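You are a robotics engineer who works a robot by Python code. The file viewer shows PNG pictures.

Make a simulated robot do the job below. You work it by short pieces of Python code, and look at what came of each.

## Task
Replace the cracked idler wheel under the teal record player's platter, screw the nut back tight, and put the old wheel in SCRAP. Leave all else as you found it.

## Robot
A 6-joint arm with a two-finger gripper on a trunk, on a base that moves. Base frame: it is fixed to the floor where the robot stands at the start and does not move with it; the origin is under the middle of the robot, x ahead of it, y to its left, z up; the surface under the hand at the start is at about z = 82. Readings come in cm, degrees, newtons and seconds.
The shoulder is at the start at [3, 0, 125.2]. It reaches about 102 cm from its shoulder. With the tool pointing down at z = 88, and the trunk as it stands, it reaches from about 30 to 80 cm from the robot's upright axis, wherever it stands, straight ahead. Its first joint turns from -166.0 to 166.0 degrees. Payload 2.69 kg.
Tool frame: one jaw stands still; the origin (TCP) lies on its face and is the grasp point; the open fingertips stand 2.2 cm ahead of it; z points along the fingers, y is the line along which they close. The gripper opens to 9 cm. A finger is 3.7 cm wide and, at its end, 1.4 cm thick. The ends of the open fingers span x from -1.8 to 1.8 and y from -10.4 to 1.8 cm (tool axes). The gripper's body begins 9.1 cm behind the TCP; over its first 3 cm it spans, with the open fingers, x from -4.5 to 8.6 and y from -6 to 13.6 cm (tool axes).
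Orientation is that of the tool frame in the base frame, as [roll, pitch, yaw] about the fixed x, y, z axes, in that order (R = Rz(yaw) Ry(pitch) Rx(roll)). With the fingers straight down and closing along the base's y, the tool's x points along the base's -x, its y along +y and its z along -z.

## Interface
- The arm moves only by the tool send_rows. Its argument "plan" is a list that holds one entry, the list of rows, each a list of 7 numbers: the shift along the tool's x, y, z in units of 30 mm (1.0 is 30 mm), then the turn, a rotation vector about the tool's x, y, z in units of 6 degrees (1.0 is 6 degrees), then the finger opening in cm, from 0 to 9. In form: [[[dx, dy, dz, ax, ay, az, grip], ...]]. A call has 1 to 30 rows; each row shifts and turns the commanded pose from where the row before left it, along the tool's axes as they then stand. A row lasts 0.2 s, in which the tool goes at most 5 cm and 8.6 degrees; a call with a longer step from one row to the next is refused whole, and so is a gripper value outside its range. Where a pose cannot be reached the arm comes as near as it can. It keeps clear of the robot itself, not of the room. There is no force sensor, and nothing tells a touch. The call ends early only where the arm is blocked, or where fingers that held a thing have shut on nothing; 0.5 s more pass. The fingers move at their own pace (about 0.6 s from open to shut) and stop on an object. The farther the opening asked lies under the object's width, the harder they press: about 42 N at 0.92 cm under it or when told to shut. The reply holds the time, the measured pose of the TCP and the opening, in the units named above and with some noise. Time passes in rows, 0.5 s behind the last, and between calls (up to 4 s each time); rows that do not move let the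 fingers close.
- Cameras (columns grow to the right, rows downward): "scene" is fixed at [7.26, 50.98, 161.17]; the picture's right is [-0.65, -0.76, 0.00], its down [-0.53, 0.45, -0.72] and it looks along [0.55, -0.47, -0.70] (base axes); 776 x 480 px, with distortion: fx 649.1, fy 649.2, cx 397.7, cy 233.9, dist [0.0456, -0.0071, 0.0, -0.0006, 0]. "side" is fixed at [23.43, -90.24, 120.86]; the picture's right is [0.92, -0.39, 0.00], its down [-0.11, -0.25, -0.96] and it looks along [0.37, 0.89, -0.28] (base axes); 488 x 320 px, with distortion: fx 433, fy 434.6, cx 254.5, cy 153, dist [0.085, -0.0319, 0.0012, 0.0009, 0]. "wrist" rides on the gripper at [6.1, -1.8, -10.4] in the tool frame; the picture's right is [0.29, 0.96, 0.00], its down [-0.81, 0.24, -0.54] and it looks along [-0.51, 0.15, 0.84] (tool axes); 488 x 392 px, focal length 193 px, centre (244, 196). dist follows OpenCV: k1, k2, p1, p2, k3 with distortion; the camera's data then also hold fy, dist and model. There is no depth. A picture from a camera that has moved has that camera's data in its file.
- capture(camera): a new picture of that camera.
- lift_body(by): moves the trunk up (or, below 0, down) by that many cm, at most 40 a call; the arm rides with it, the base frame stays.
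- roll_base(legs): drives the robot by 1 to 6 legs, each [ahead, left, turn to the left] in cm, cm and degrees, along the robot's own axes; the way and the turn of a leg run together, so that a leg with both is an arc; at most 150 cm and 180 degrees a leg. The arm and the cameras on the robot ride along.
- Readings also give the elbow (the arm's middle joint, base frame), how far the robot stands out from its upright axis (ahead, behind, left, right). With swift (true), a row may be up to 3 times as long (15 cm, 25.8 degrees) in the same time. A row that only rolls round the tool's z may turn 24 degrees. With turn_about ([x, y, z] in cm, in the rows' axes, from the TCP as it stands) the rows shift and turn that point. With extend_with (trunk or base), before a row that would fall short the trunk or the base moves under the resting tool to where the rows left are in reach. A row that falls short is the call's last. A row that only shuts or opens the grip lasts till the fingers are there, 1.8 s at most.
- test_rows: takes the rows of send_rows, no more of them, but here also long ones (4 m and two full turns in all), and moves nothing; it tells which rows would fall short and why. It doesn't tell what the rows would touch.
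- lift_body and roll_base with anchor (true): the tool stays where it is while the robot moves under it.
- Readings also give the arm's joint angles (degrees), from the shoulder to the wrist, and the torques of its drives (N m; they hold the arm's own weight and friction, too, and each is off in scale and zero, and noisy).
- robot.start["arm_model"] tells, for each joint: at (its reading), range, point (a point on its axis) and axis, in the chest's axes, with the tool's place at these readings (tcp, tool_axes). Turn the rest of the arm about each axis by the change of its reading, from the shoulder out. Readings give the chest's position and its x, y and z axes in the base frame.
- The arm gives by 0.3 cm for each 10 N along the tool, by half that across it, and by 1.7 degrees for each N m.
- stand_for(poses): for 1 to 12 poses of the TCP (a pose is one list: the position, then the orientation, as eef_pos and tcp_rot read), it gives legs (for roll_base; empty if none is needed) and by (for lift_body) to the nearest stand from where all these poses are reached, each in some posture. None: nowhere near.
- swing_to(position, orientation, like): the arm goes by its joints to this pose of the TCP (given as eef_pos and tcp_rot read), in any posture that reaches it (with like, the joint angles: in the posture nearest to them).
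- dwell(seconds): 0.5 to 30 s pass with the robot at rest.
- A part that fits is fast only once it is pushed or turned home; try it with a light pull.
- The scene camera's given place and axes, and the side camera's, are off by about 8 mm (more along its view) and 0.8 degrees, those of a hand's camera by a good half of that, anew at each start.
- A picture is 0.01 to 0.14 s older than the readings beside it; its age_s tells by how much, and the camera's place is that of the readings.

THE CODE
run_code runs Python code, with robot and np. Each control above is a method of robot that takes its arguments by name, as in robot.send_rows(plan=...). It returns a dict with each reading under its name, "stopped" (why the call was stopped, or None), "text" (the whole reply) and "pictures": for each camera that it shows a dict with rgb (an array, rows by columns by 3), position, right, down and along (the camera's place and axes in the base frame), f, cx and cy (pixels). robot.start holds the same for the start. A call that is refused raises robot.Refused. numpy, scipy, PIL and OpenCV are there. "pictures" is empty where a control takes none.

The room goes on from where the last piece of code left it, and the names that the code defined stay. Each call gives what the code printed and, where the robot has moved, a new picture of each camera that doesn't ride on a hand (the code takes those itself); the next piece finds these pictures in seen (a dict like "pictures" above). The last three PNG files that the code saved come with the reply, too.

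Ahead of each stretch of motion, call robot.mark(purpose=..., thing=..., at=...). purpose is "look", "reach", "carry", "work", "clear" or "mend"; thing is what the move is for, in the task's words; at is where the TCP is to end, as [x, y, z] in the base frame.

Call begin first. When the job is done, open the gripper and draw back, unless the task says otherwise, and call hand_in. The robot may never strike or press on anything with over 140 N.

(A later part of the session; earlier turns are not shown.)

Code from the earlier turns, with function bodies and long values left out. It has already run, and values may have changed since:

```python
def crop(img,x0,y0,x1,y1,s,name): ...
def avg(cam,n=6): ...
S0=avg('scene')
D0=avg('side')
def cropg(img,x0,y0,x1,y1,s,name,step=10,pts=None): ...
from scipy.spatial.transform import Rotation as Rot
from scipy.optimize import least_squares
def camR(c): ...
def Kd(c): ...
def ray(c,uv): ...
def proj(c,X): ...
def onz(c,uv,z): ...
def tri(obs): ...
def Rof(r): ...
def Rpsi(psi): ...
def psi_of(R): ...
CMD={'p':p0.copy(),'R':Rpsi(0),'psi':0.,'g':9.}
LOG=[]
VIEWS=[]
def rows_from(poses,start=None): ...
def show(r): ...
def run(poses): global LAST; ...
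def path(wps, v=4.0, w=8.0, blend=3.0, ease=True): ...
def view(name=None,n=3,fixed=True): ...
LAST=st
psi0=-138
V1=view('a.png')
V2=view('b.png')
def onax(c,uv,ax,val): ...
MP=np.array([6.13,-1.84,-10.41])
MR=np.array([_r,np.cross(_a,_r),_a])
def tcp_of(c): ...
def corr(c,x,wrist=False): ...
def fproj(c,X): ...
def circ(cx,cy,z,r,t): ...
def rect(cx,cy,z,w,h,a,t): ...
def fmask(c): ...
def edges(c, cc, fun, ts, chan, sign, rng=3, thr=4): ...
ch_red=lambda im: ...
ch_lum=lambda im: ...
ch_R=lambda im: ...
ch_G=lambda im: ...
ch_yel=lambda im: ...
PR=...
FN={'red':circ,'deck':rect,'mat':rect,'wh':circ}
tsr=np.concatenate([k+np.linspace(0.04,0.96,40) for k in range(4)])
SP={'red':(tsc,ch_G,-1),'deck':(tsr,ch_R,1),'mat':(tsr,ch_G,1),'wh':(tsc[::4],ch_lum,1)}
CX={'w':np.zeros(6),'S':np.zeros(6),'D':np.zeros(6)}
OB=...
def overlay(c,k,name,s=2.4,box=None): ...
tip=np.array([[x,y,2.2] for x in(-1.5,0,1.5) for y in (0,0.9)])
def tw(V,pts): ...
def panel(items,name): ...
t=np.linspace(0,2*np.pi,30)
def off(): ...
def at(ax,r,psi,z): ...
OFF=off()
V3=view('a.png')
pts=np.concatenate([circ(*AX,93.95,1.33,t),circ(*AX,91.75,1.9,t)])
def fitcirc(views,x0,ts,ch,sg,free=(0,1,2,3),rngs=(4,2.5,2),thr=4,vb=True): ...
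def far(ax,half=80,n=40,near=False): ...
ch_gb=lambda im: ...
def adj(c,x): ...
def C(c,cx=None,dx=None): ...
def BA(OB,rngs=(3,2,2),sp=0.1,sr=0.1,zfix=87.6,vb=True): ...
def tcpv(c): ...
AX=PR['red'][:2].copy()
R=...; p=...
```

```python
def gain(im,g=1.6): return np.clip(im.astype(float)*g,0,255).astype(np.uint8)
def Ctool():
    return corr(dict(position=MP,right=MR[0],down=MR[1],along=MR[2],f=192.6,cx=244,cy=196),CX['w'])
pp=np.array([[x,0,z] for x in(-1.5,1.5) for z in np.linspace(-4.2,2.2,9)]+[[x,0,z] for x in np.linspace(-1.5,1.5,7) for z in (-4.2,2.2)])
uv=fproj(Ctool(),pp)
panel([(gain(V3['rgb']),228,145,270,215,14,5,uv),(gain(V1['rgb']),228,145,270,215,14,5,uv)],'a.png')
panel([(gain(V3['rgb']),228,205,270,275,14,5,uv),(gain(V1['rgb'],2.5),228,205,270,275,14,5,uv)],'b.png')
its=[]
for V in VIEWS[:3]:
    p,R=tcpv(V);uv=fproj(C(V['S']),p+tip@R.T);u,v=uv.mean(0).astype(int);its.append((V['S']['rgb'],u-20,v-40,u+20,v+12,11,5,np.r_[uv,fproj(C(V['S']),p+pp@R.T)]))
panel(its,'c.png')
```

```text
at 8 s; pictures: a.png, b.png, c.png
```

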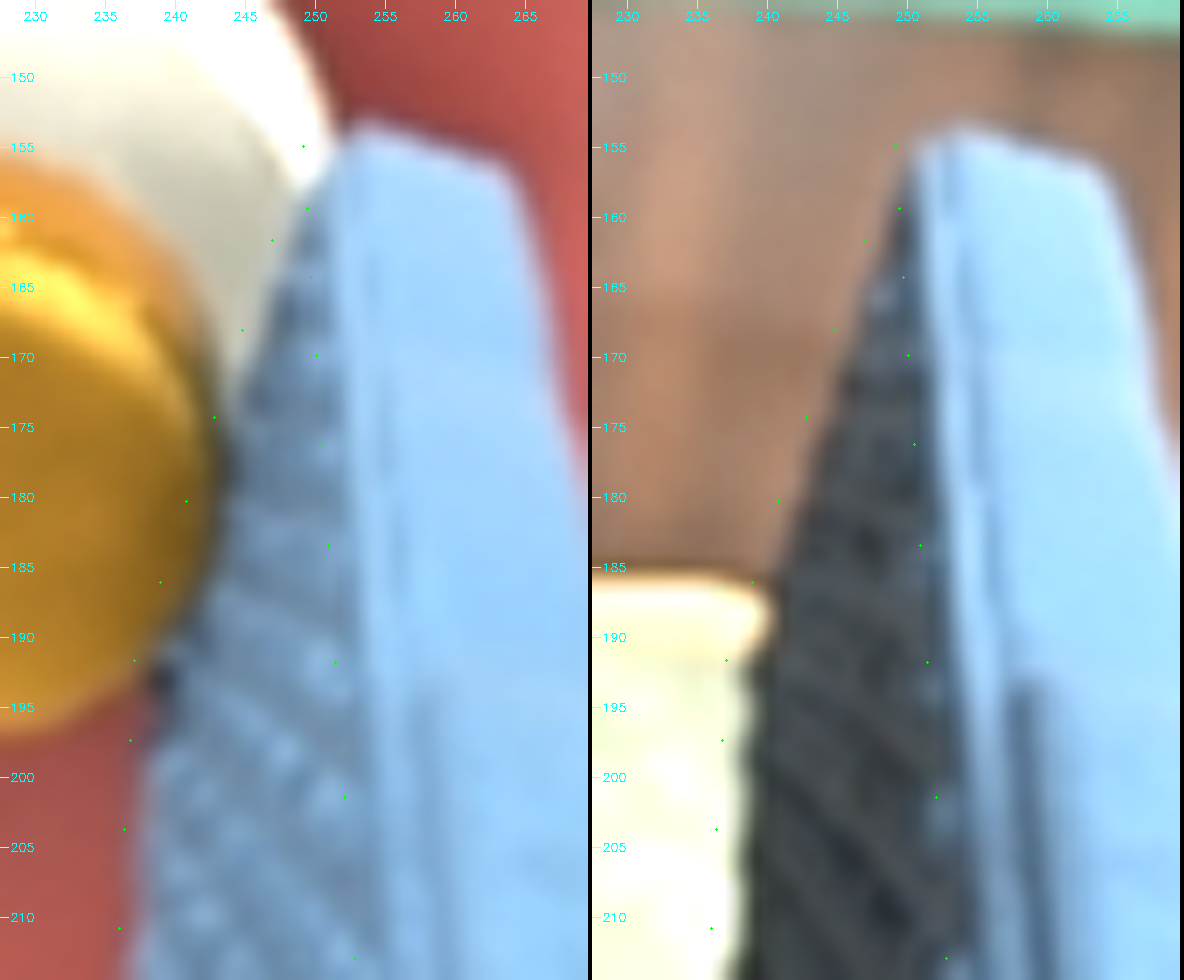

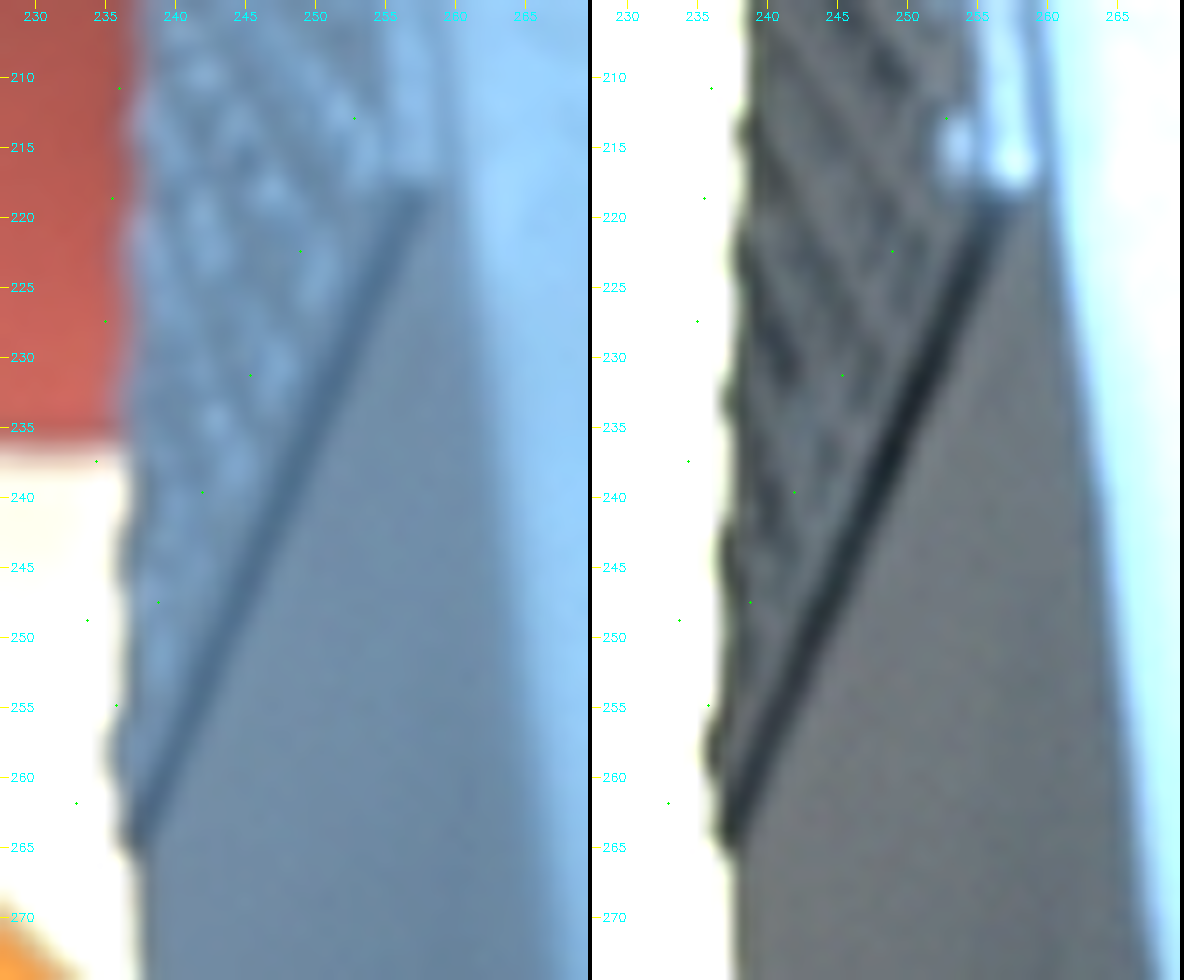

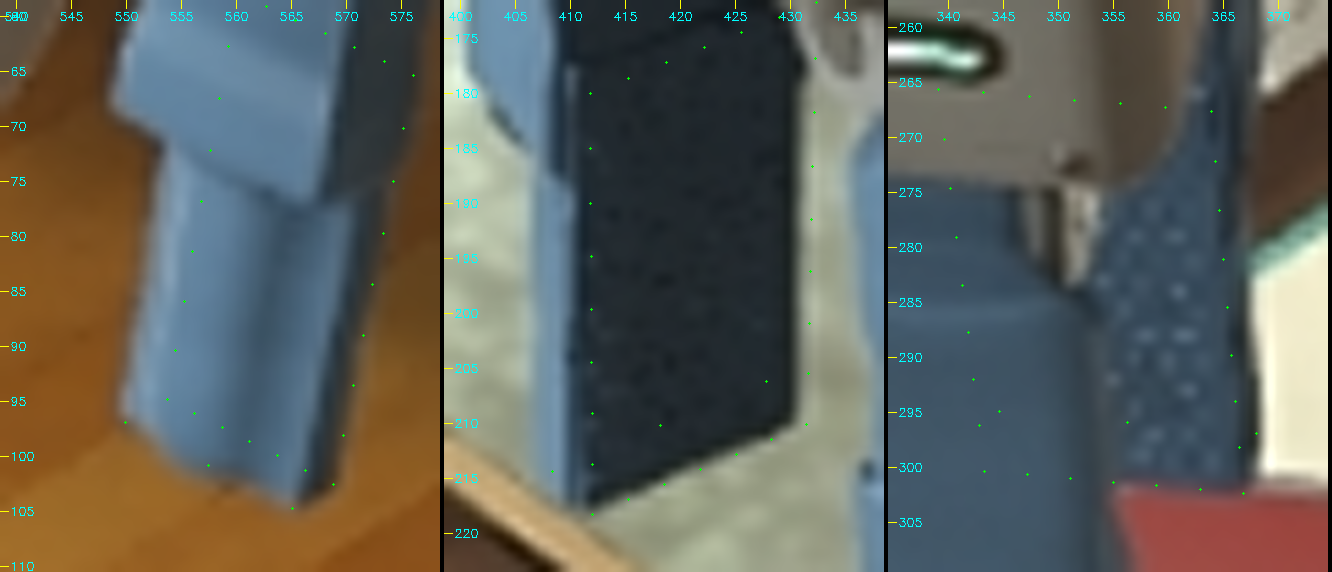

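```python
import inspect
PADUV=np.array([(250.6,155.0),(238.6,191.5),(255.0,217.5),(236.2,263.5)])
PR['pad']=np.array([1.5,0.02,-4.35,2.2])
def padres(cx,pr):
    w,y0,zr,zt=pr['pad']
    c=corr(dict(position=MP,right=MR[0],down=MR[1],along=MR[2],f=192.6,cx=244,cy=196),cx['w'])
    r=(fproj(c,np.array([[w,y0,zt],[-w,y0,zt],[w,y0,zr],[-w,y0,zr]]))-PADUV)/[0.5,0.8]
    return np.r_[r.ravel(),(w-1.5)/0.04,(y0-0.02)/0.03,(zt-2.2)/0.04]
def BA(OB,rngs=(2,2),sp=0.07,sr=0.06,vb=True):
    WV=[c for c,k,_ in OB if k=='w']
    for rng in rngs:
        E=[]
        for c,k,names in OB:
            cc=C(c)
            for n in names:
                ts,ch,sg=SP[n]
                E.append((c,k,n,edges(c,cc,lambda t:FN[n](*PR[n],t),ts,ch,sg,rng)))
        keys=[n for n in PR if any(e[2]==n for e in E)]+['pad']
        x0=np.concatenate([CX[k] for k in 'wSD']+[PR[n] for n in keys]+[c.get('dx',np.zeros(6)) for c in WV])
        def unp(x):
            cx={k:x[6*i:6*i+6] for i,k in enumerate('wSD')};pr={};j=18;dx={}
            for n in keys: pr[n]=x[j:j+len(PR[n])];j+=len(PR[n])
            for c in WV: dx[id(c)]=x[j:j+6];j+=6
            return cx,pr,dx
        def res(x,split=False):
            cx,pr,dx=unp(x);rs=[];cs={id(c):C(c,cx,dx.get(id(c))) for c,_,_ in OB}
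            for c,k,n,e in E:
                if len(e)==0: rs.append(np.zeros(0));continue
                uv=fproj(cs[id(c)],FN[n](*pr[n],e[:,0]))
                rs.append(((uv-e[:,1:3])*e[:,3:5]).sum(1))
            if split: return rs
            r=np.concatenate(rs);rs=[np.sign(r)*0.4*np.sqrt(np.log1p((r/0.4)**2))/0.5]
            rs.append(cx['w']/np.r_[[.3]*3,[.3]*3])
            for k in 'SD': rs.append(cx[k]/np.r_[.6,.6,1,[.6]*3])
            for d in dx.values(): rs.append(d/np.r_[[sp]*3,[sr]*3])
            rs.append([(pr['deck'][2]-87.6)/0.1]);rs.append(padres(cx,pr))
            return np.concatenate(rs)
        s=least_squares(res,x0,max_nfev=15)
        cx,pr,dx=unp(s.x);CX.update(cx);PR.update(pr)
        for c in WV: c['dx']=dx[id(c)]
    if vb:
        for (c,k,n,e),r in zip(E,res(s.x,True)): print(k,n,len(e),np.round(np.median(np.abs(r)),2) if len(r) else None,end=' | ')
        print();print(CX);print(PR)
        for c in WV: print('dx',c['dx'])
        cov=np.linalg.inv(s.jac.T@s.jac);print('sd',np.sqrt(np.diag(cov))[:28]);print(padres(CX,PR))
    return E
E=BA(OB)
AX=PR['red'][:2].copy()
for V in VIEWS:
    p,R=tcpv(V);print(p,'vs cmd',p-V['cp'],'vs read',p-V['tp'],R.T@(np.r_[AX,93.4]-p))
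fitcirc([V2,V3,S0],[*AX,93.9,1.33],far(AX),ch_gb,1)
fitcirc([V3,S0],[*AX,90.5,1.9],far(AX,near=True,half=70),ch_G,1)
```

```text
w deck 48 0.07 | w mat 90 0.06 | w red 38 0.09 | w deck 86 0.05 | w mat 110 0.08 | w wh 23 0.15 | w red 69 0.15 | w deck 92 0.06 | w mat 44 0.13 | w wh 18 0.19 | S red 88 0.15 | S deck 124 0.12 | S mat 149 0.11 | S wh 23 0.1 | D mat 139 0.1 | D wh 21 0.18 | D deck 81 0.1 | w red 63 0.13 | w deck 92 0.1 | w mat 38 0.15 | 
{'w': array([ 0.002,  0.223,  0.288,  0.339, -0.154,  0.034]), 'S': array([ 1.297,  0.207, -1.425,  0.093, -0.553,  0.841]), 'D': array([-0.507, -0.037, -0.928, -0.112,  0.578, -0.359])}
{'red': array([48.838, 22.019, 90.572,  8.231]), 'deck': array([48.989, 18.813, 87.635, 20.354, 26.435,  2.205]), 'mat': array([ 62.779, -24.201,  82.492,  45.243,  38.219,   1.625]), 'wh': array([ 77.535, -13.76 ,  83.224,   1.833]), 'pad': array([ 1.453,  0.025, -4.399,  2.205])}
dx [ 0.005  0.029  0.007 -0.016 -0.004  0.   ]
dx [-0.004 -0.035 -0.012  0.027  0.01   0.02 ]
dx [ 0.055 -0.032  0.054 -0.01   0.013 -0.006]
dx [-0.031  0.047 -0.071 -0.006 -0.026 -0.01 ]
sd [0.034 0.042 0.114 0.046 0.075 0.109 0.174 0.118 0.262 0.056 0.097 0.093 0.229 0.147 0.263 0.067 0.124 0.053 0.054 0.071 0.084 0.021 0.051 0.066
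 0.082 0.052 0.067 0.126]
[-0.203  1.109  0.4   -0.449  0.814 -0.88  -1.226  0.611 -1.179  0.183  0.124]
[ 56.424 -25.472 107.625] vs cmd [-0.016  0.078  0.005] vs read [-0.016  0.078  0.005] [ 7.556 47.493 14.235]
[ 51.687   8.315 106.944] vs cmd [-0.013  0.215  0.144] vs read [ 0.057 -0.025  0.004] [13.05  -5.149 13.511]
[ 49.885  21.156 101.114] vs cmd [0.013 0.298 0.114] vs read [-0.085  0.166  0.044] [-0.176 -1.344  7.714]
[49.768 20.936 94.53 ] vs cmd [-0.092  0.326  0.189] vs read [-0.152 -0.064 -0.13 ] [ 0.033 -1.426  1.132]
fit [48.831 21.981 93.879  1.357] [40, 30, 40] med 0.14
fit [48.858 22.034 90.705  1.943] [35, 39] med 0.07
at 8 s; pictures: none, as the robot has not moved
```

```python
AXC=(CMD['p']+CMD['R']@np.array([0.03,-1.43,0]))[:2];print(AXC,CMD)
RN=1.33
ZN=CMD['p'][2]-0.15
pg=at(AXC,RN,psi0,ZN)
run([(pg,psi0,3.0),(pg,psi0,0.0)])
off();V4=view()
def turn(total,r,dz=0,g=0,wmax=20,first=5):
    n=1
    while True:
        sp=np.array([min(wmax,first*(i+1),7*(n-i)) for i in range(n)],float)
        if sp.sum()>=abs(total):break
        n+=1
    sp*=total/sp.sum()
    return [[0,0,float(-dz*s/total/3),0,0,float(-s/6),g] for s in sp]
def do_turn(total,r,dz=0,g=0,**k):
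    global LAST
    rows=turn(total,r,dz,g,**k)
    c=CMD['p']-CMD['R'][:,1]*r
    res=robot.send_rows(plan=[rows],turn_about=[0,-r,0])
    psi=CMD['psi']+total
    CMD.update(p=at(c,r,psi,c[2]+dz),R=Rpsi(psi),psi=psi,g=g)
    LAST=res;LOG.append((dict(CMD),{k:v for k,v in res.items() if k!='pictures'}));show(res)
    if res['stopped']: print(res['text'])
    return res
for dz in(0,0.1):
    try: print(robot.test_rows(plan=[turn(330,RN,dz)],turn_about=[0,-RN,0])['text'])
    except Exception as e: print(e)
panel([(V3['rgb'],170,130,280,220,5,10),(V4['rgb'],170,130,280,220,5,10),(V4['D']['rgb'],150,110,200,155,9,5)],'c.png')
```

```text
[48.926 21.693] {'p': array([49.861, 20.61 , 94.341]), 'R': array([[ 0.743,  0.669,  0.   ],
       [ 0.669, -0.743,  0.   ],
       [ 0.   ,  0.   , -1.   ]]), 'psi': -138.0, 'g': 3.6}
t 8.9 pos [49.81, 20.89, 94.45] rot [179.7, 0.2, 42.0] gap 2.48 stop None
   err [-0.006  0.185  0.259] rot err [-0.357 -0.052  0.001] q [-24.3, 45.5, 0.0, 109.8, -0.8, 24.6, 163.0] tau [0.68, -25.07, -1.85, -7.07, 0.21, -0.28, -0.21]
   true [49.791 20.999 94.444] off [-0.025  0.295  0.253] rot [-0.336  0.032  0.009]
every row is in reach
every row is in reach
at 9 s; pictures: scene, side, c.png
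```

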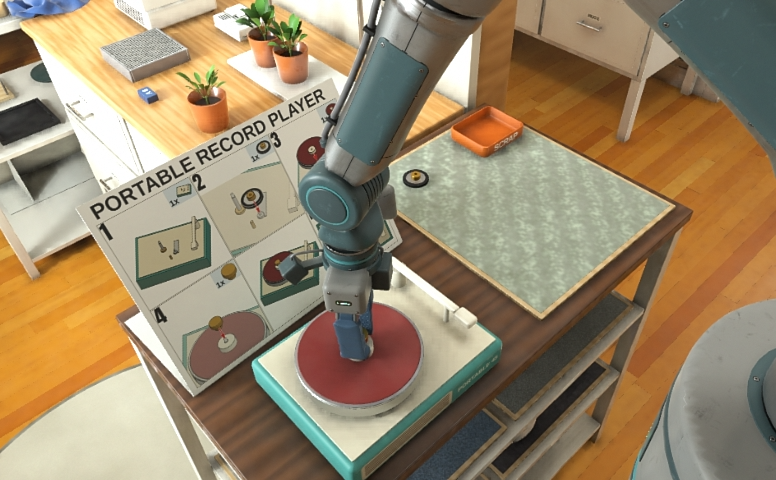

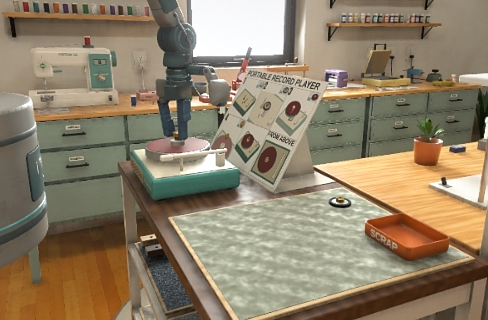

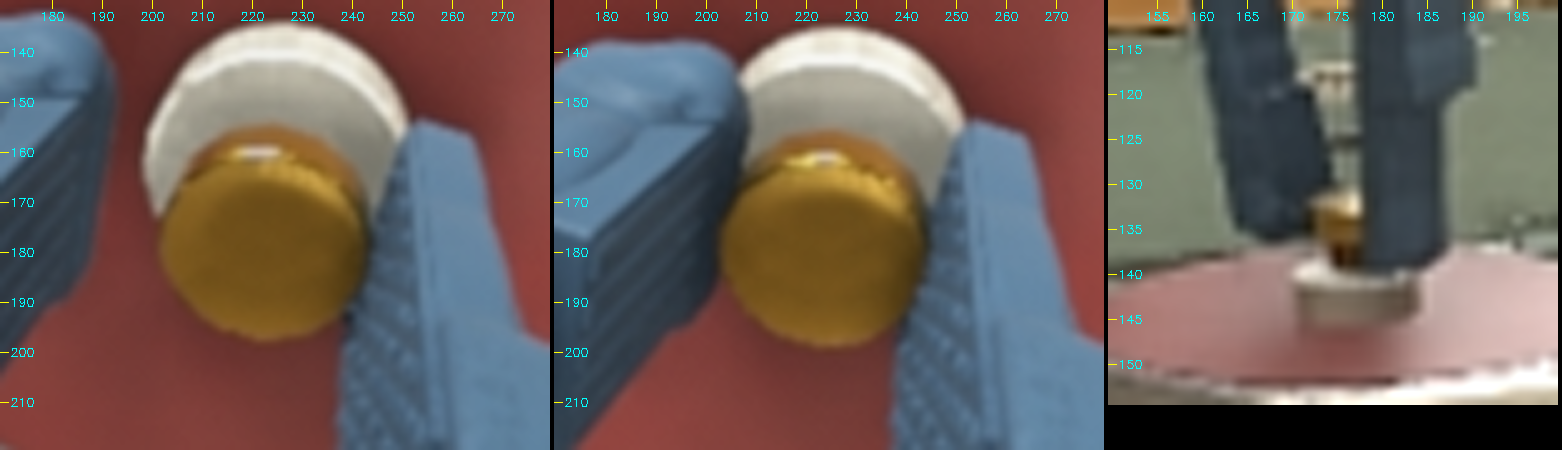

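```python
def fitdeck(views,x0=None,free=(0,1,5)):
    x=np.array(PR['deck'] if x0 is None else x0,float);free=list(free)
    for rng in(5,3,2):
        Es=[(C(c),edges(c,C(c),lambda t:rect(*x,t),tsr,ch_R,1,rng)) for c in views]
        def res(y):
            z=x.copy();z[free]=y
            return np.concatenate([((fproj(cc,rect(*z,e[:,0]))-e[:,1:3])*e[:,3:5]).sum(1) for cc,e in Es])
        s=least_squares(res,x[free],loss='cauchy',f_scale=0.3);x[free]=s.x
    return x
def locate(V,names=('red','deck')):
    # refine this wrist view's pose from the known player
    V['dx']=np.zeros(6)
    for rng in(4,2.5,2):
        Es=[(n,edges(V,C(V),lambda t:FN[n](*PR[n],t),*SP[n],rng)) for n in names]
        def res(d):
            cc=C(V,None,d);r=np.concatenate([((fproj(cc,FN[n](*PR[n],e[:,0]))-e[:,1:3])*e[:,3:5]).sum(1) for n,e in Es])
            return np.r_[np.sign(r)*0.4*np.sqrt(np.log1p((r/0.4)**2))/0.3,d/np.r_[[.1]*3,[.06]*3]]
        V['dx']=least_squares(res,V['dx']).x
    p,R=tcpv(V);print('   located',p,'vs cmd',p-V['cp'],'dx',V['dx'],'rot',Rot.from_matrix(R@V['cR'].T).as_rotvec(degrees=True),'axis in tool',R.T@(np.r_[AX,93.4]-p));return p,R
def nutz(V):
    return fitcirc([V],[*AX,93.9,1.357],far(AX,half=60),ch_gb,1,free=(2,))
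locate(V4);nutz(V4)
robot.mark(purpose='work',thing='the nut',at=[48.8,22.0,94.5])
do_turn(90,RN,0.03,wmax=15)
V5=view('a.png');print('deck',fitdeck([V5['S']])-PR['deck']);locate(V5);nutz(V5)
```

```text
located [49.731 21.022 94.436] vs cmd [-0.085  0.317  0.245] dx [-0.074  0.015  0.     0.042 -0.077 -0.   ] rot [-0.294 -0.045  0.009] axis in tool [ 0.006 -1.343  1.03 ]
fit [48.838 22.019 93.911  1.357] [31] med 0.17
Traceback (most recent call last):
  File "code18", line 25, in <module>
    do_turn(90,RN,0.03,wmax=15)
    ~~~~~~~^^^^^^^^^^^^^^^^^^^^
  File "code17", line 20, in do_turn
    res=robot.send_rows(plan=[rows],turn_about=[0,-r,0])
Refused: row 2 steps farther than a row can; nothing moved
at 9 s; pictures: scene, side
```

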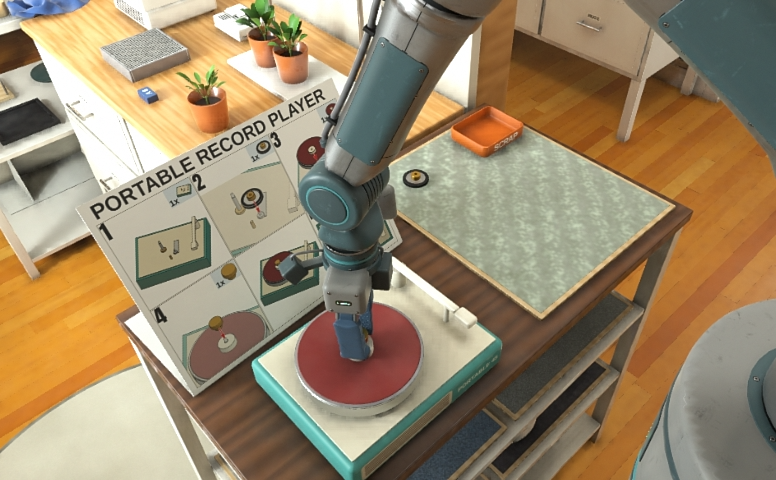

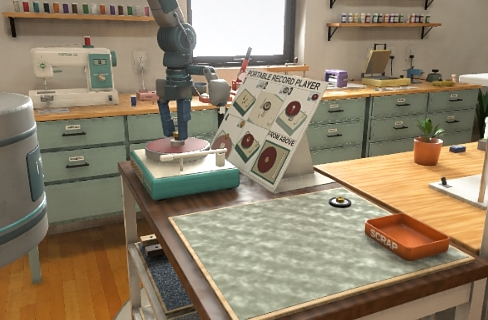

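```python
def screw(total,r,dz=0,g=0,wmax=8.4):
    c=CMD['p']-CMD['R'][:,1]*r;n=1
    while True:
        sp=np.array([min(wmax,4*(i+1),5*(n-i)) for i in range(n)],float)
        if sp.sum()>=abs(total):break
        n+=1
    f=np.cumsum(sp)/sp.sum();ps=CMD['psi']
    return [(at(c,r,ps+total*k,c[2]+dz*k),ps+total*k,g) for k in f]
try:
    do_turn(90,RN,0,wmax=15);FAST=True
except robot.Refused as e:
    print(e);FAST=False
    run(screw(90,RN,0.03))
V5=view('a.png');print('deck',fitdeck([V5['S']])-PR['deck']);locate(V5);nutz(V5)
```

```text
row 2 steps farther than a row can; nothing moved
t 11.7 pos [49.83, 22.68, 94.49] rot [180.0, 0.1, 132.0] gap 2.48 stop None
   err [-0.084  0.097  0.269] rot err [-0.074 -0.067  0.   ] q [-26.0, 46.1, 0.0, 108.2, -0.6, 25.5, 74.6] tau [-1.07, -25.62, -1.72, -8.45, 0.56, -0.8, -0.18]
deck [0.009 0.024 0.    0.    0.    0.022]
   located [49.855 22.907 94.445] vs cmd [-0.059  0.324  0.224] dx [-0.041  0.166 -0.019  0.111  0.116  0.039] rot [-0.099 -0.085  0.026] axis in tool [ 0.024 -1.35   1.045]
fit [48.838 22.019 93.935  1.357] [31] med 0.1
at 12 s; pictures: scene, side, a.png
```

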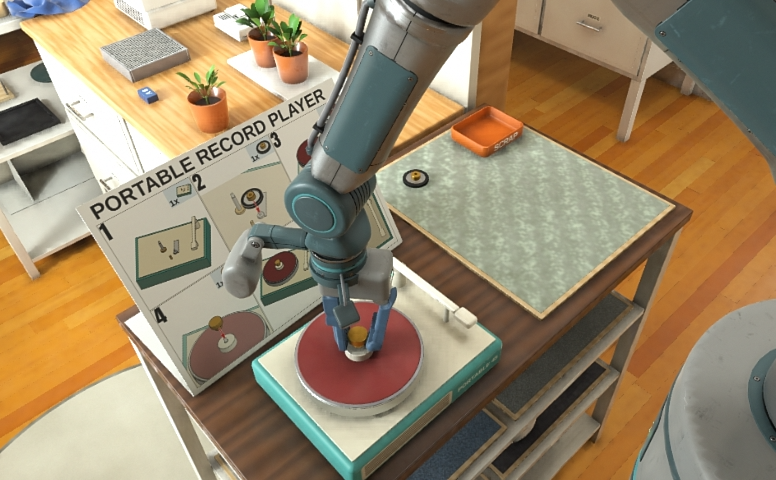

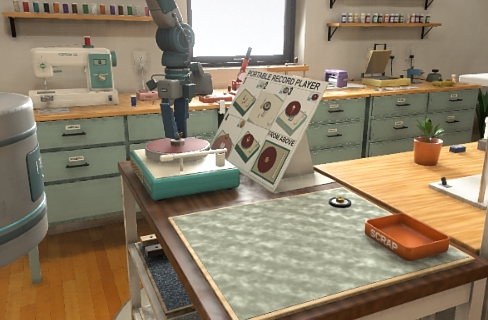

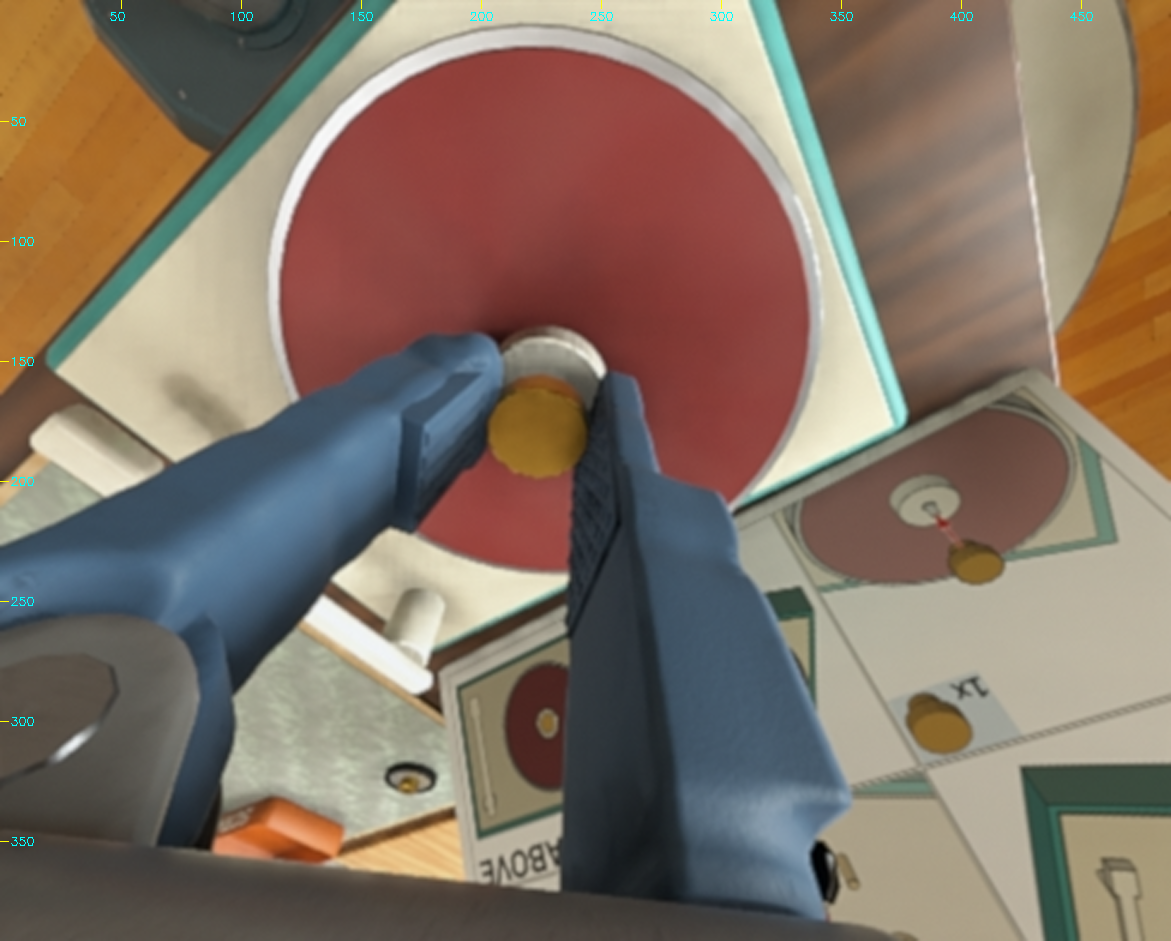

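```python
pl=screw(238,RN,0.2);print(len(pl))
run(pl)
V6=view('a.png');print('deck',fitdeck([V6['S']])-PR['deck']);locate(V6);nutz(V6)
panel([(V4['D']['rgb'],155,115,200,155,10,5),(V5['D']['rgb'],155,115,200,155,10,5),(V6['D']['rgb'],155,115,200,155,10,5)],'c.png')
```

```text
30
t 18.1 pos [49.13, 20.66, 94.51] rot [180.0, 0.2, 9.8] gap 2.48 stop None
   err [-0.027  0.277  0.089] rot err [-0.034  0.197 -0.2  ] q [-24.1, 44.8, 0.0, 111.2, 0.1, 24.0, -165.9] tau [0.43, -27.23, -1.83, -5.83, 0.13, 0.27, -0.2]
deck [0.009 0.026 0.    0.    0.    0.029]
   located [49.048 20.692 94.53 ] vs cmd [-0.109  0.309  0.109] dx [-0.093  0.075 -0.164  0.036 -0.047  0.058] rot [ 0.049  0.161 -0.05 ] axis in tool [ 0.025 -1.342  1.132]
fit [48.838 22.019 94.017  1.357] [31] med 0.18
at 18 s; pictures: scene, side, a.png, c.png
```

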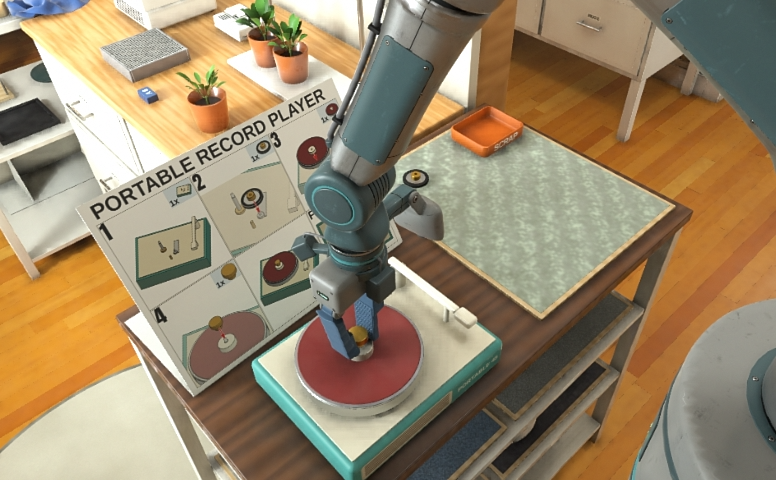

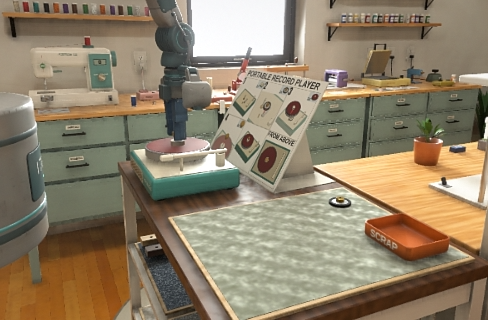

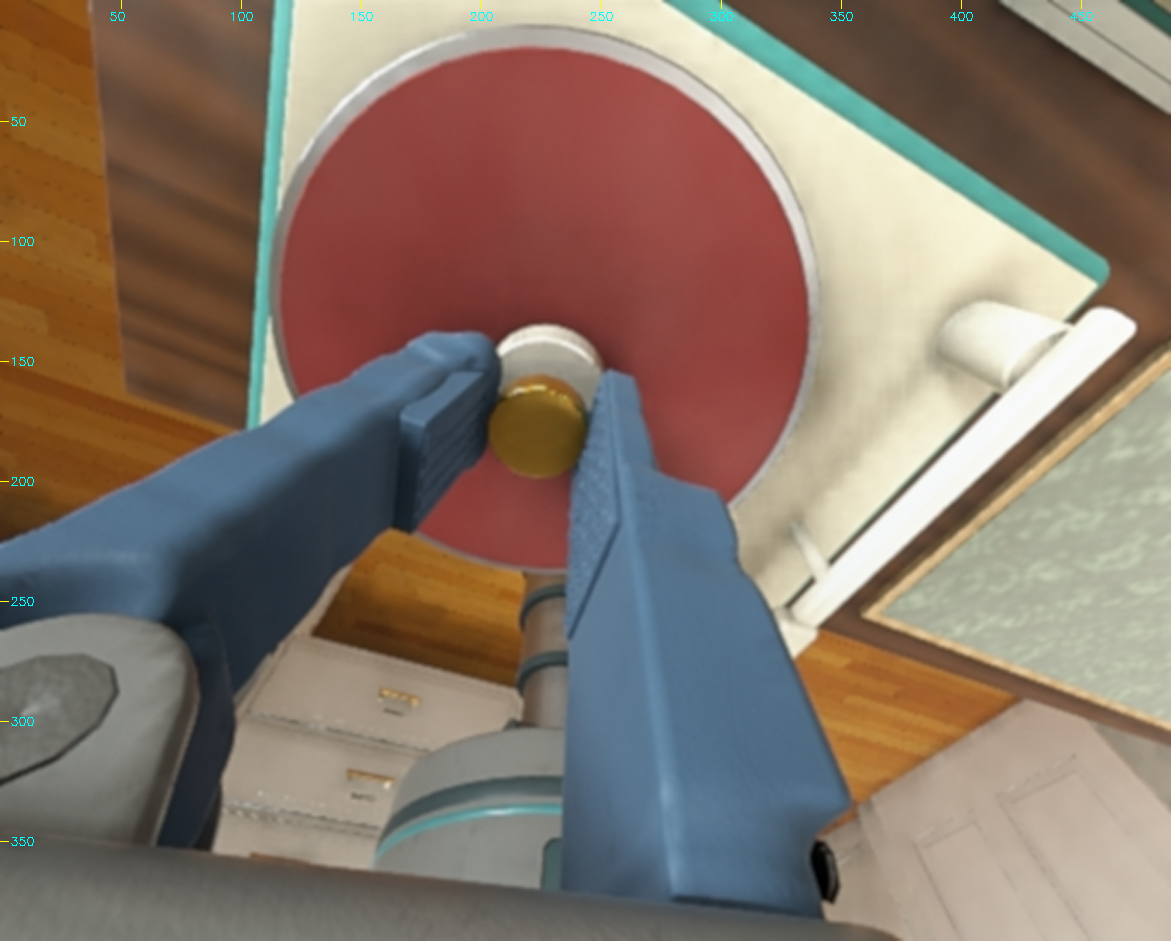

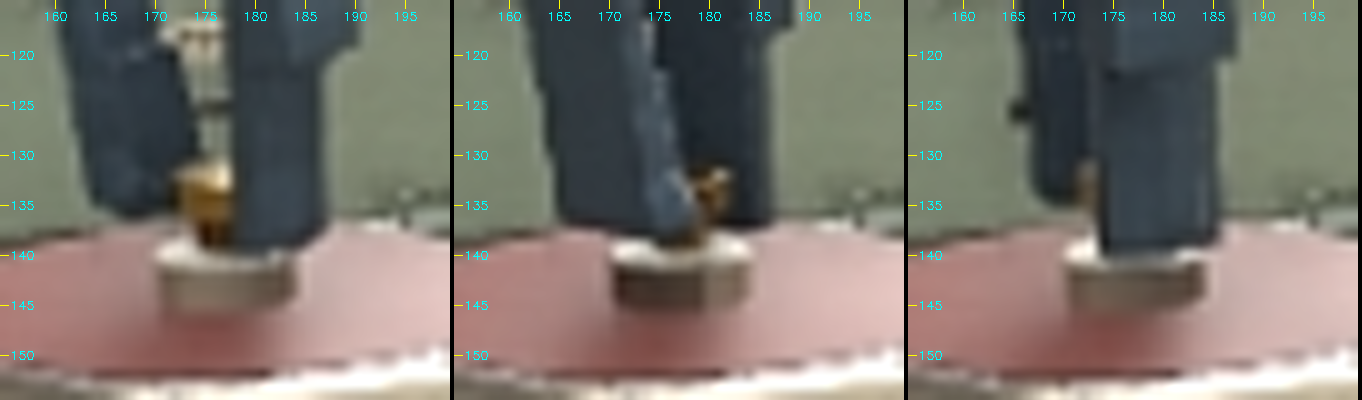

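```python
run([(CMD['p']+[0,0,0.2],CMD['psi'],0)])
V7=view();print('deck',fitdeck([V7['S']])-PR['deck'],fitdeck([V7['S'],V7['D']],free=(0,1,2,5))-fitdeck([V6['S'],V6['D']],free=(0,1,2,5)));locate(V7);nutz(V7)
```

```text
t 18.4 pos [49.13, 20.66, 94.52] rot [180.0, 0.2, 9.8] gap 2.48 stop None
   err [-0.027  0.277 -0.101] rot err [-0.034  0.197 -0.2  ] q [-24.1, 44.8, 0.0, 111.3, 0.1, 24.0, -165.9] tau [2.23, -29.11, -1.94, -6.1, 0.04, 0.51, -0.25]
deck [0.009 0.025 0.    0.    0.    0.029] [ 0. -0. -0.  0.  0. -0.]
   located [49.048 20.691 94.533] vs cmd [-0.109  0.308 -0.089] dx [-0.106  0.085 -0.16   0.049 -0.061  0.116] rot [ 0.054  0.149 -0.032] axis in tool [ 0.026 -1.343  1.134]
fit [48.838 22.019 94.023  1.357] [31] med 0.22
at 18 s; pictures: scene, side
```

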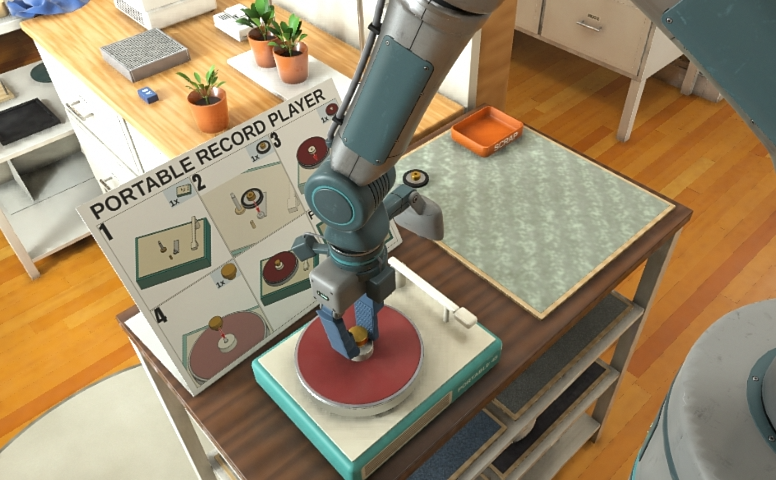

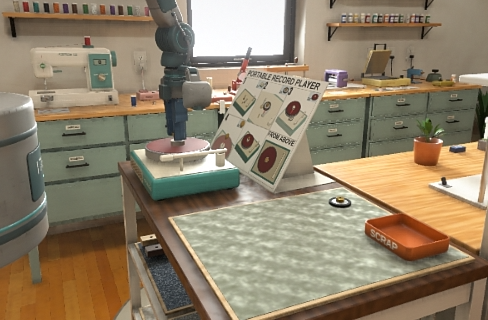

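```python
def run(poses,swift=False):
    global LAST
    for i in range(0,len(poses),30):
        ch=poses[i:i+30]
        r=robot.send_rows(plan=[rows_from(ch)],**({'swift':True} if swift else {}))
        CMD.update(p=np.array(ch[-1][0],float),R=Rpsi(ch[-1][1]),psi=ch[-1][1],g=ch[-1][2])
        LAST=r; LOG.append((dict(CMD),{k:v for k,v in r.items() if k!='pictures'})); show(r)
        if r['stopped']: print(r['text']); break
    return r
def rewind(axc,psi1,z0,z1,g=3.8,rc=1.7,wmax=14):
    ps=CMD['psi'];total=psi1-ps;n=1
    while True:
        sp=np.array([min(wmax,5*(i+1),5*(n-i)) for i in range(n)],float)
        if sp.sum()>=abs(total):break
        n+=1
    f=np.cumsum(sp)/sp.sum()
    out=[(at(axc,RN,ps,z0),ps,g)]
    out.append((at(axc,RN,ps,z0),ps,g))
    for i,k in enumerate(f):
        r=rc if i<n-1 else RN+0.03
        if i==0: r=(RN+rc)/2
        out.append((at(axc,r,ps+total*k,z0+(z1-z0)*k),ps+total*k,g))
    return out
pl=rewind(AXC,psi0,ZN+0.2,ZN+0.12);print(len(pl))
run(pl,swift=True)
V8=view();print('deck',fitdeck([V8['S']])-PR['deck']);locate(V8);nutz(V8)
```

```text
28
t 24.5 pos [49.8, 20.86, 94.69] rot [-180.0, 0.0, 41.8] gap 3.82 stop None
   err [-0.036  0.178  0.379] rot err [ 0.   0.  -0.2] q [-24.0, 45.4, 0.0, 109.8, 0.0, 24.7, 162.1] tau [1.71, -27.88, -1.66, -7.02, -0.01, -0.08, -0.23]
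deck [0.008 0.026 0.    0.    0.    0.021]
   located [49.799 20.96  94.484] vs cmd [-0.037  0.277  0.173] dx [ 0.022  0.006  0.062  0.077 -0.054  0.064] rot [ 0.025  0.085 -0.143] axis in tool [-0.008 -1.429  1.086]
fit [48.838 22.019 94.004  1.357] [33] med 0.07
at 24 s; pictures: scene, side
```

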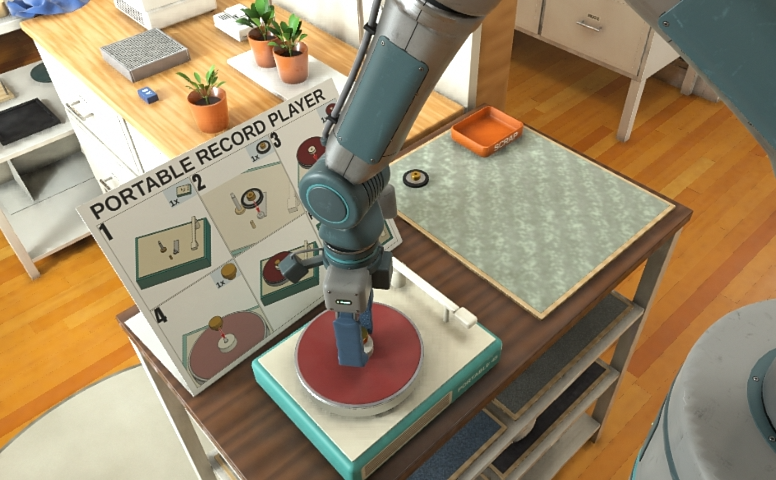

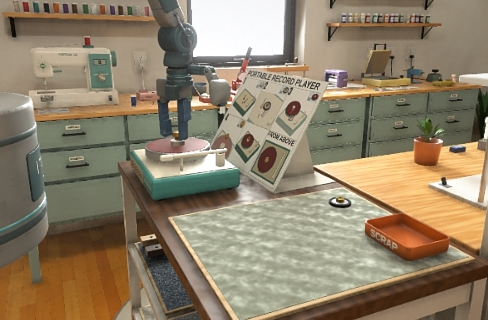

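```python
pg=at(AXC,RN,psi0,ZN+0.12)
run([(pg,psi0,0.0)])
pl=screw(228,RN,0.08)
pl=[(p+[0,0,0.27*min(1,(i+1)/6)],a,g) for i,(p,a,g) in enumerate(pl)];print(len(pl))
run(pl)
V9=view();print('deck',fitdeck([V9['S']])-PR['deck']);locate(V9);nutz(V9)
```

```text
t 25.0 pos [49.83, 20.82, 94.59] rot [179.7, 0.2, 41.8] gap 2.46 stop None
   err [0.014 0.115 0.279] rot err [-0.357 -0.051 -0.199] q [-24.2, 45.4, 0.0, 109.9, -0.7, 24.7, 163.1] tau [0.88, -27.17, -1.87, -7.08, 0.21, -0.29, -0.26]
29
t 31.2 pos [47.69, 21.81, 94.59] rot [179.8, 0.0, -90.0] gap 2.46 stop None
   err [ 0.094  0.117 -0.071] rot err [-0.   0.2 -0. ] q [-26.1, 44.1, 0.0, 112.8, 0.0, 23.0, -63.9] tau [-0.49, -31.32, -1.87, -7.99, 0.35, 0.05, -0.3]
deck [0.008 0.027 0.    0.    0.    0.027]
   located [47.495 22.043 94.583] vs cmd [-0.101  0.35  -0.078] dx [-0.161  0.251 -0.12   0.089 -0.067  0.022] rot [-0.029  0.194  0.079] axis in tool [ 0.025 -1.347  1.178]
fit [48.838 22.019 94.106  1.357] [31] med 0.19
at 31 s; pictures: scene, side
```

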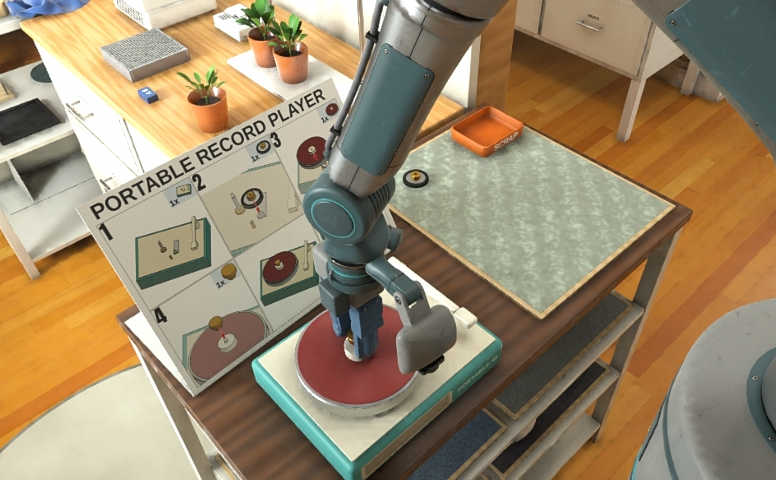

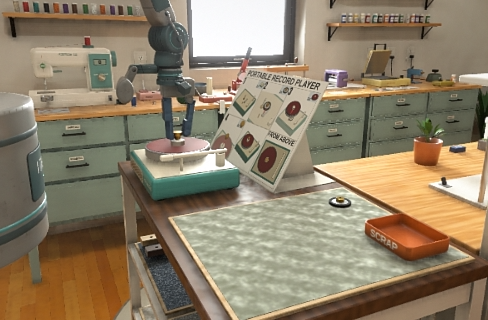

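```python
run(screw(102,RN,0.035))
V10=view();print('deck',fitdeck([V10['S']])-PR['deck']);locate(V10);nutz(V10)
```

```text
t 34.4 pos [49.24, 20.56, 94.69] rot [179.7, -0.1, 11.9] gap 2.46 stop None
   err [ 0.038  0.168 -0.006] rot err [-0.273 -0.16  -0.1  ] q [-24.3, 44.6, 0.0, 111.5, -1.0, 23.6, -166.7] tau [-1.22, -31.35, -1.8, -7.75, 0.71, -0.01, -0.27]
deck [0.008 0.026 0.    0.    0.    0.04 ]
   located [49.074 20.702 94.629] vs cmd [-0.129  0.31  -0.068] dx [-0.057  0.012 -0.02   0.08  -0.033  0.052] rot [-0.188 -0.321 -0.088] axis in tool [ 0.035 -1.342  1.223]
fit [48.838 22.019 94.113  1.357] [31] med 0.19
at 34 s; pictures: scene, side
```

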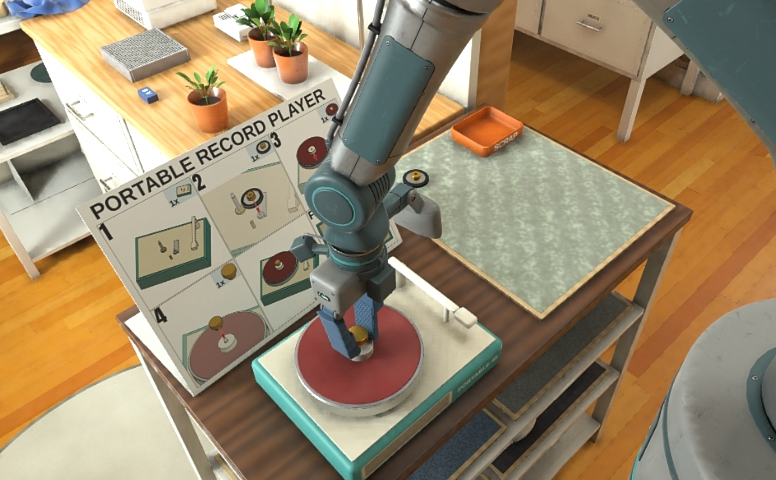

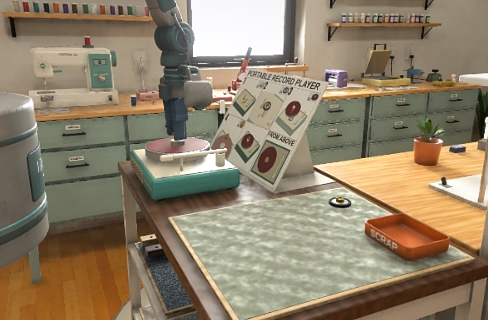

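```python
pl=rewind(AXC,psi0,ZN+0.3,ZN+0.22)
pl.append((at(AXC,RN,psi0,ZN+0.22),psi0,3.8));print(len(pl))
run(pl,swift=True)
V11=view();print('deck',fitdeck([V11['S']])-PR['deck']);p,R=locate(V11);nutz(V11)
e=R.T@(np.r_[AX,93.4]-p)
assert abs(e[0])<0.15 and abs(e[1]+1.38)<0.15
run([(at(AXC,RN,psi0,ZN+0.22),psi0,0.0)])
pl=screw(108,RN,0.04)
pl=[(p+[0,0,0.25*min(1,(i+1)/6)],a,g) for i,(p,a,g) in enumerate(pl)];print(len(pl))
run(pl)
V12=view();print('deck',fitdeck([V12['S']])-PR['deck']);locate(V12);nutz(V12)
```

```text
29
t 40.4 pos [49.79, 20.9, 94.73] rot [-179.9, -0.1, 41.8] gap 3.76 stop None
   err [-0.026  0.195  0.319] rot err [ 0.141 -0.008 -0.2  ] q [-24.1, 45.1, 0.0, 110.1, 0.1, 24.6, 162.2] tau [0.67, -27.49, -1.92, -6.23, 0.28, 0.3, -0.26]
deck [0.007 0.026 0.    0.    0.    0.031]
   located [49.774 20.978 94.643] vs cmd [-0.042  0.273  0.232] dx [ 0.141  0.145 -0.094  0.05  -0.026 -0.074] rot [ 0.188 -0.09  -0.31 ] axis in tool [-0.011 -1.398  1.245]
fit [48.838 22.019 94.112  1.357] [33] med 0.17
t 41.2 pos [49.82, 20.95, 94.69] rot [179.7, -0.1, 41.6] gap 2.46 stop None
   err [0.004 0.245 0.279] rot err [-0.157 -0.275 -0.4  ] q [-24.2, 45.1, 0.0, 110.2, -0.7, 24.4, 163.3] tau [0.6, -26.15, -1.67, -5.36, 0.14, 0.43, -0.25]
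14
t 44.4 pos [49.43, 22.94, 94.64] rot [179.9, -0.1, 150.1] gap 2.46 stop None
   err [-0.161  0.095 -0.061] rot err [0.137 0.037 0.1  ] q [-26.3, 45.5, 0.0, 108.9, 0.2, 25.3, 55.9] tau [-1.37, -30.45, -1.76, -8.18, 0.68, -0.07, -0.14]
deck [0.009 0.027 0.    0.    0.    0.026]
   located [49.548 23.166 94.698] vs cmd [-0.043  0.321 -0.003] dx [ 0.191  0.062 -0.042  0.126  0.09  -0.045] rot [0.3   0.204 0.188] axis in tool [ 0.039 -1.352  1.295]
fit [48.838 22.019 94.177  1.357] [31] med 0.14
at 44 s; pictures: scene, side
```

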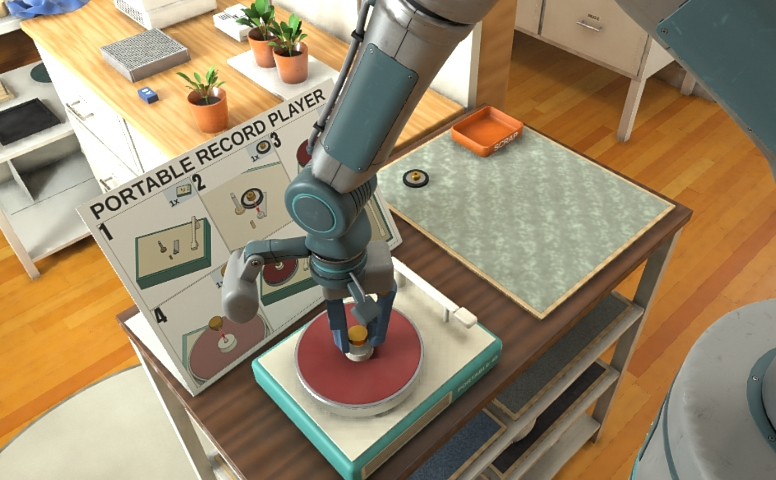

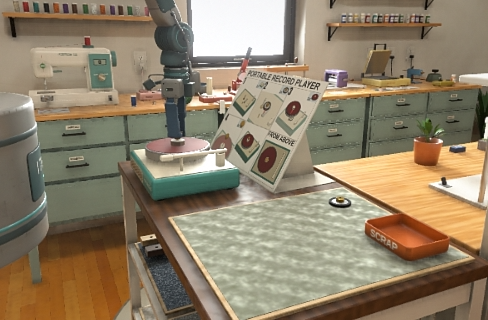

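```python
run(screw(70,RN,0.25))
V13=view();print('deck',fitdeck([V13['S']])-PR['deck']);locate(V13);nutz(V13)
panel([(D0['rgb'],155,115,200,155,10,5),(V12['D']['rgb'],155,115,200,155,10,5),(V13['D']['rgb'],155,115,200,155,10,5)],'c.png')
```

```text
t 46.6 pos [48.13, 22.84, 94.72] rot [179.7, 0.1, -140.3] gap 2.46 stop None
   err [ 0.059  0.128 -0.231] rot err [ 0.294  0.115 -0.3  ] q [-26.9, 44.3, 0.0, 111.7, 0.6, 23.6, -13.5] tau [-2.12, -33.18, -1.73, -8.68, 0.72, 0.45, -0.16]
deck [-0.026  0.069  0.     0.     0.     0.143]
   located [48.002 23.062 94.709] vs cmd [-0.069  0.351 -0.242] dx [-0.005  0.122  0.018  0.021 -0.051 -0.109] rot [ 0.232  0.179 -0.183] axis in tool [ 0.027 -1.343  1.302]
fit [48.838 22.019 94.177  1.357] [29] med 0.27
at 47 s; pictures: scene, side, c.png
```

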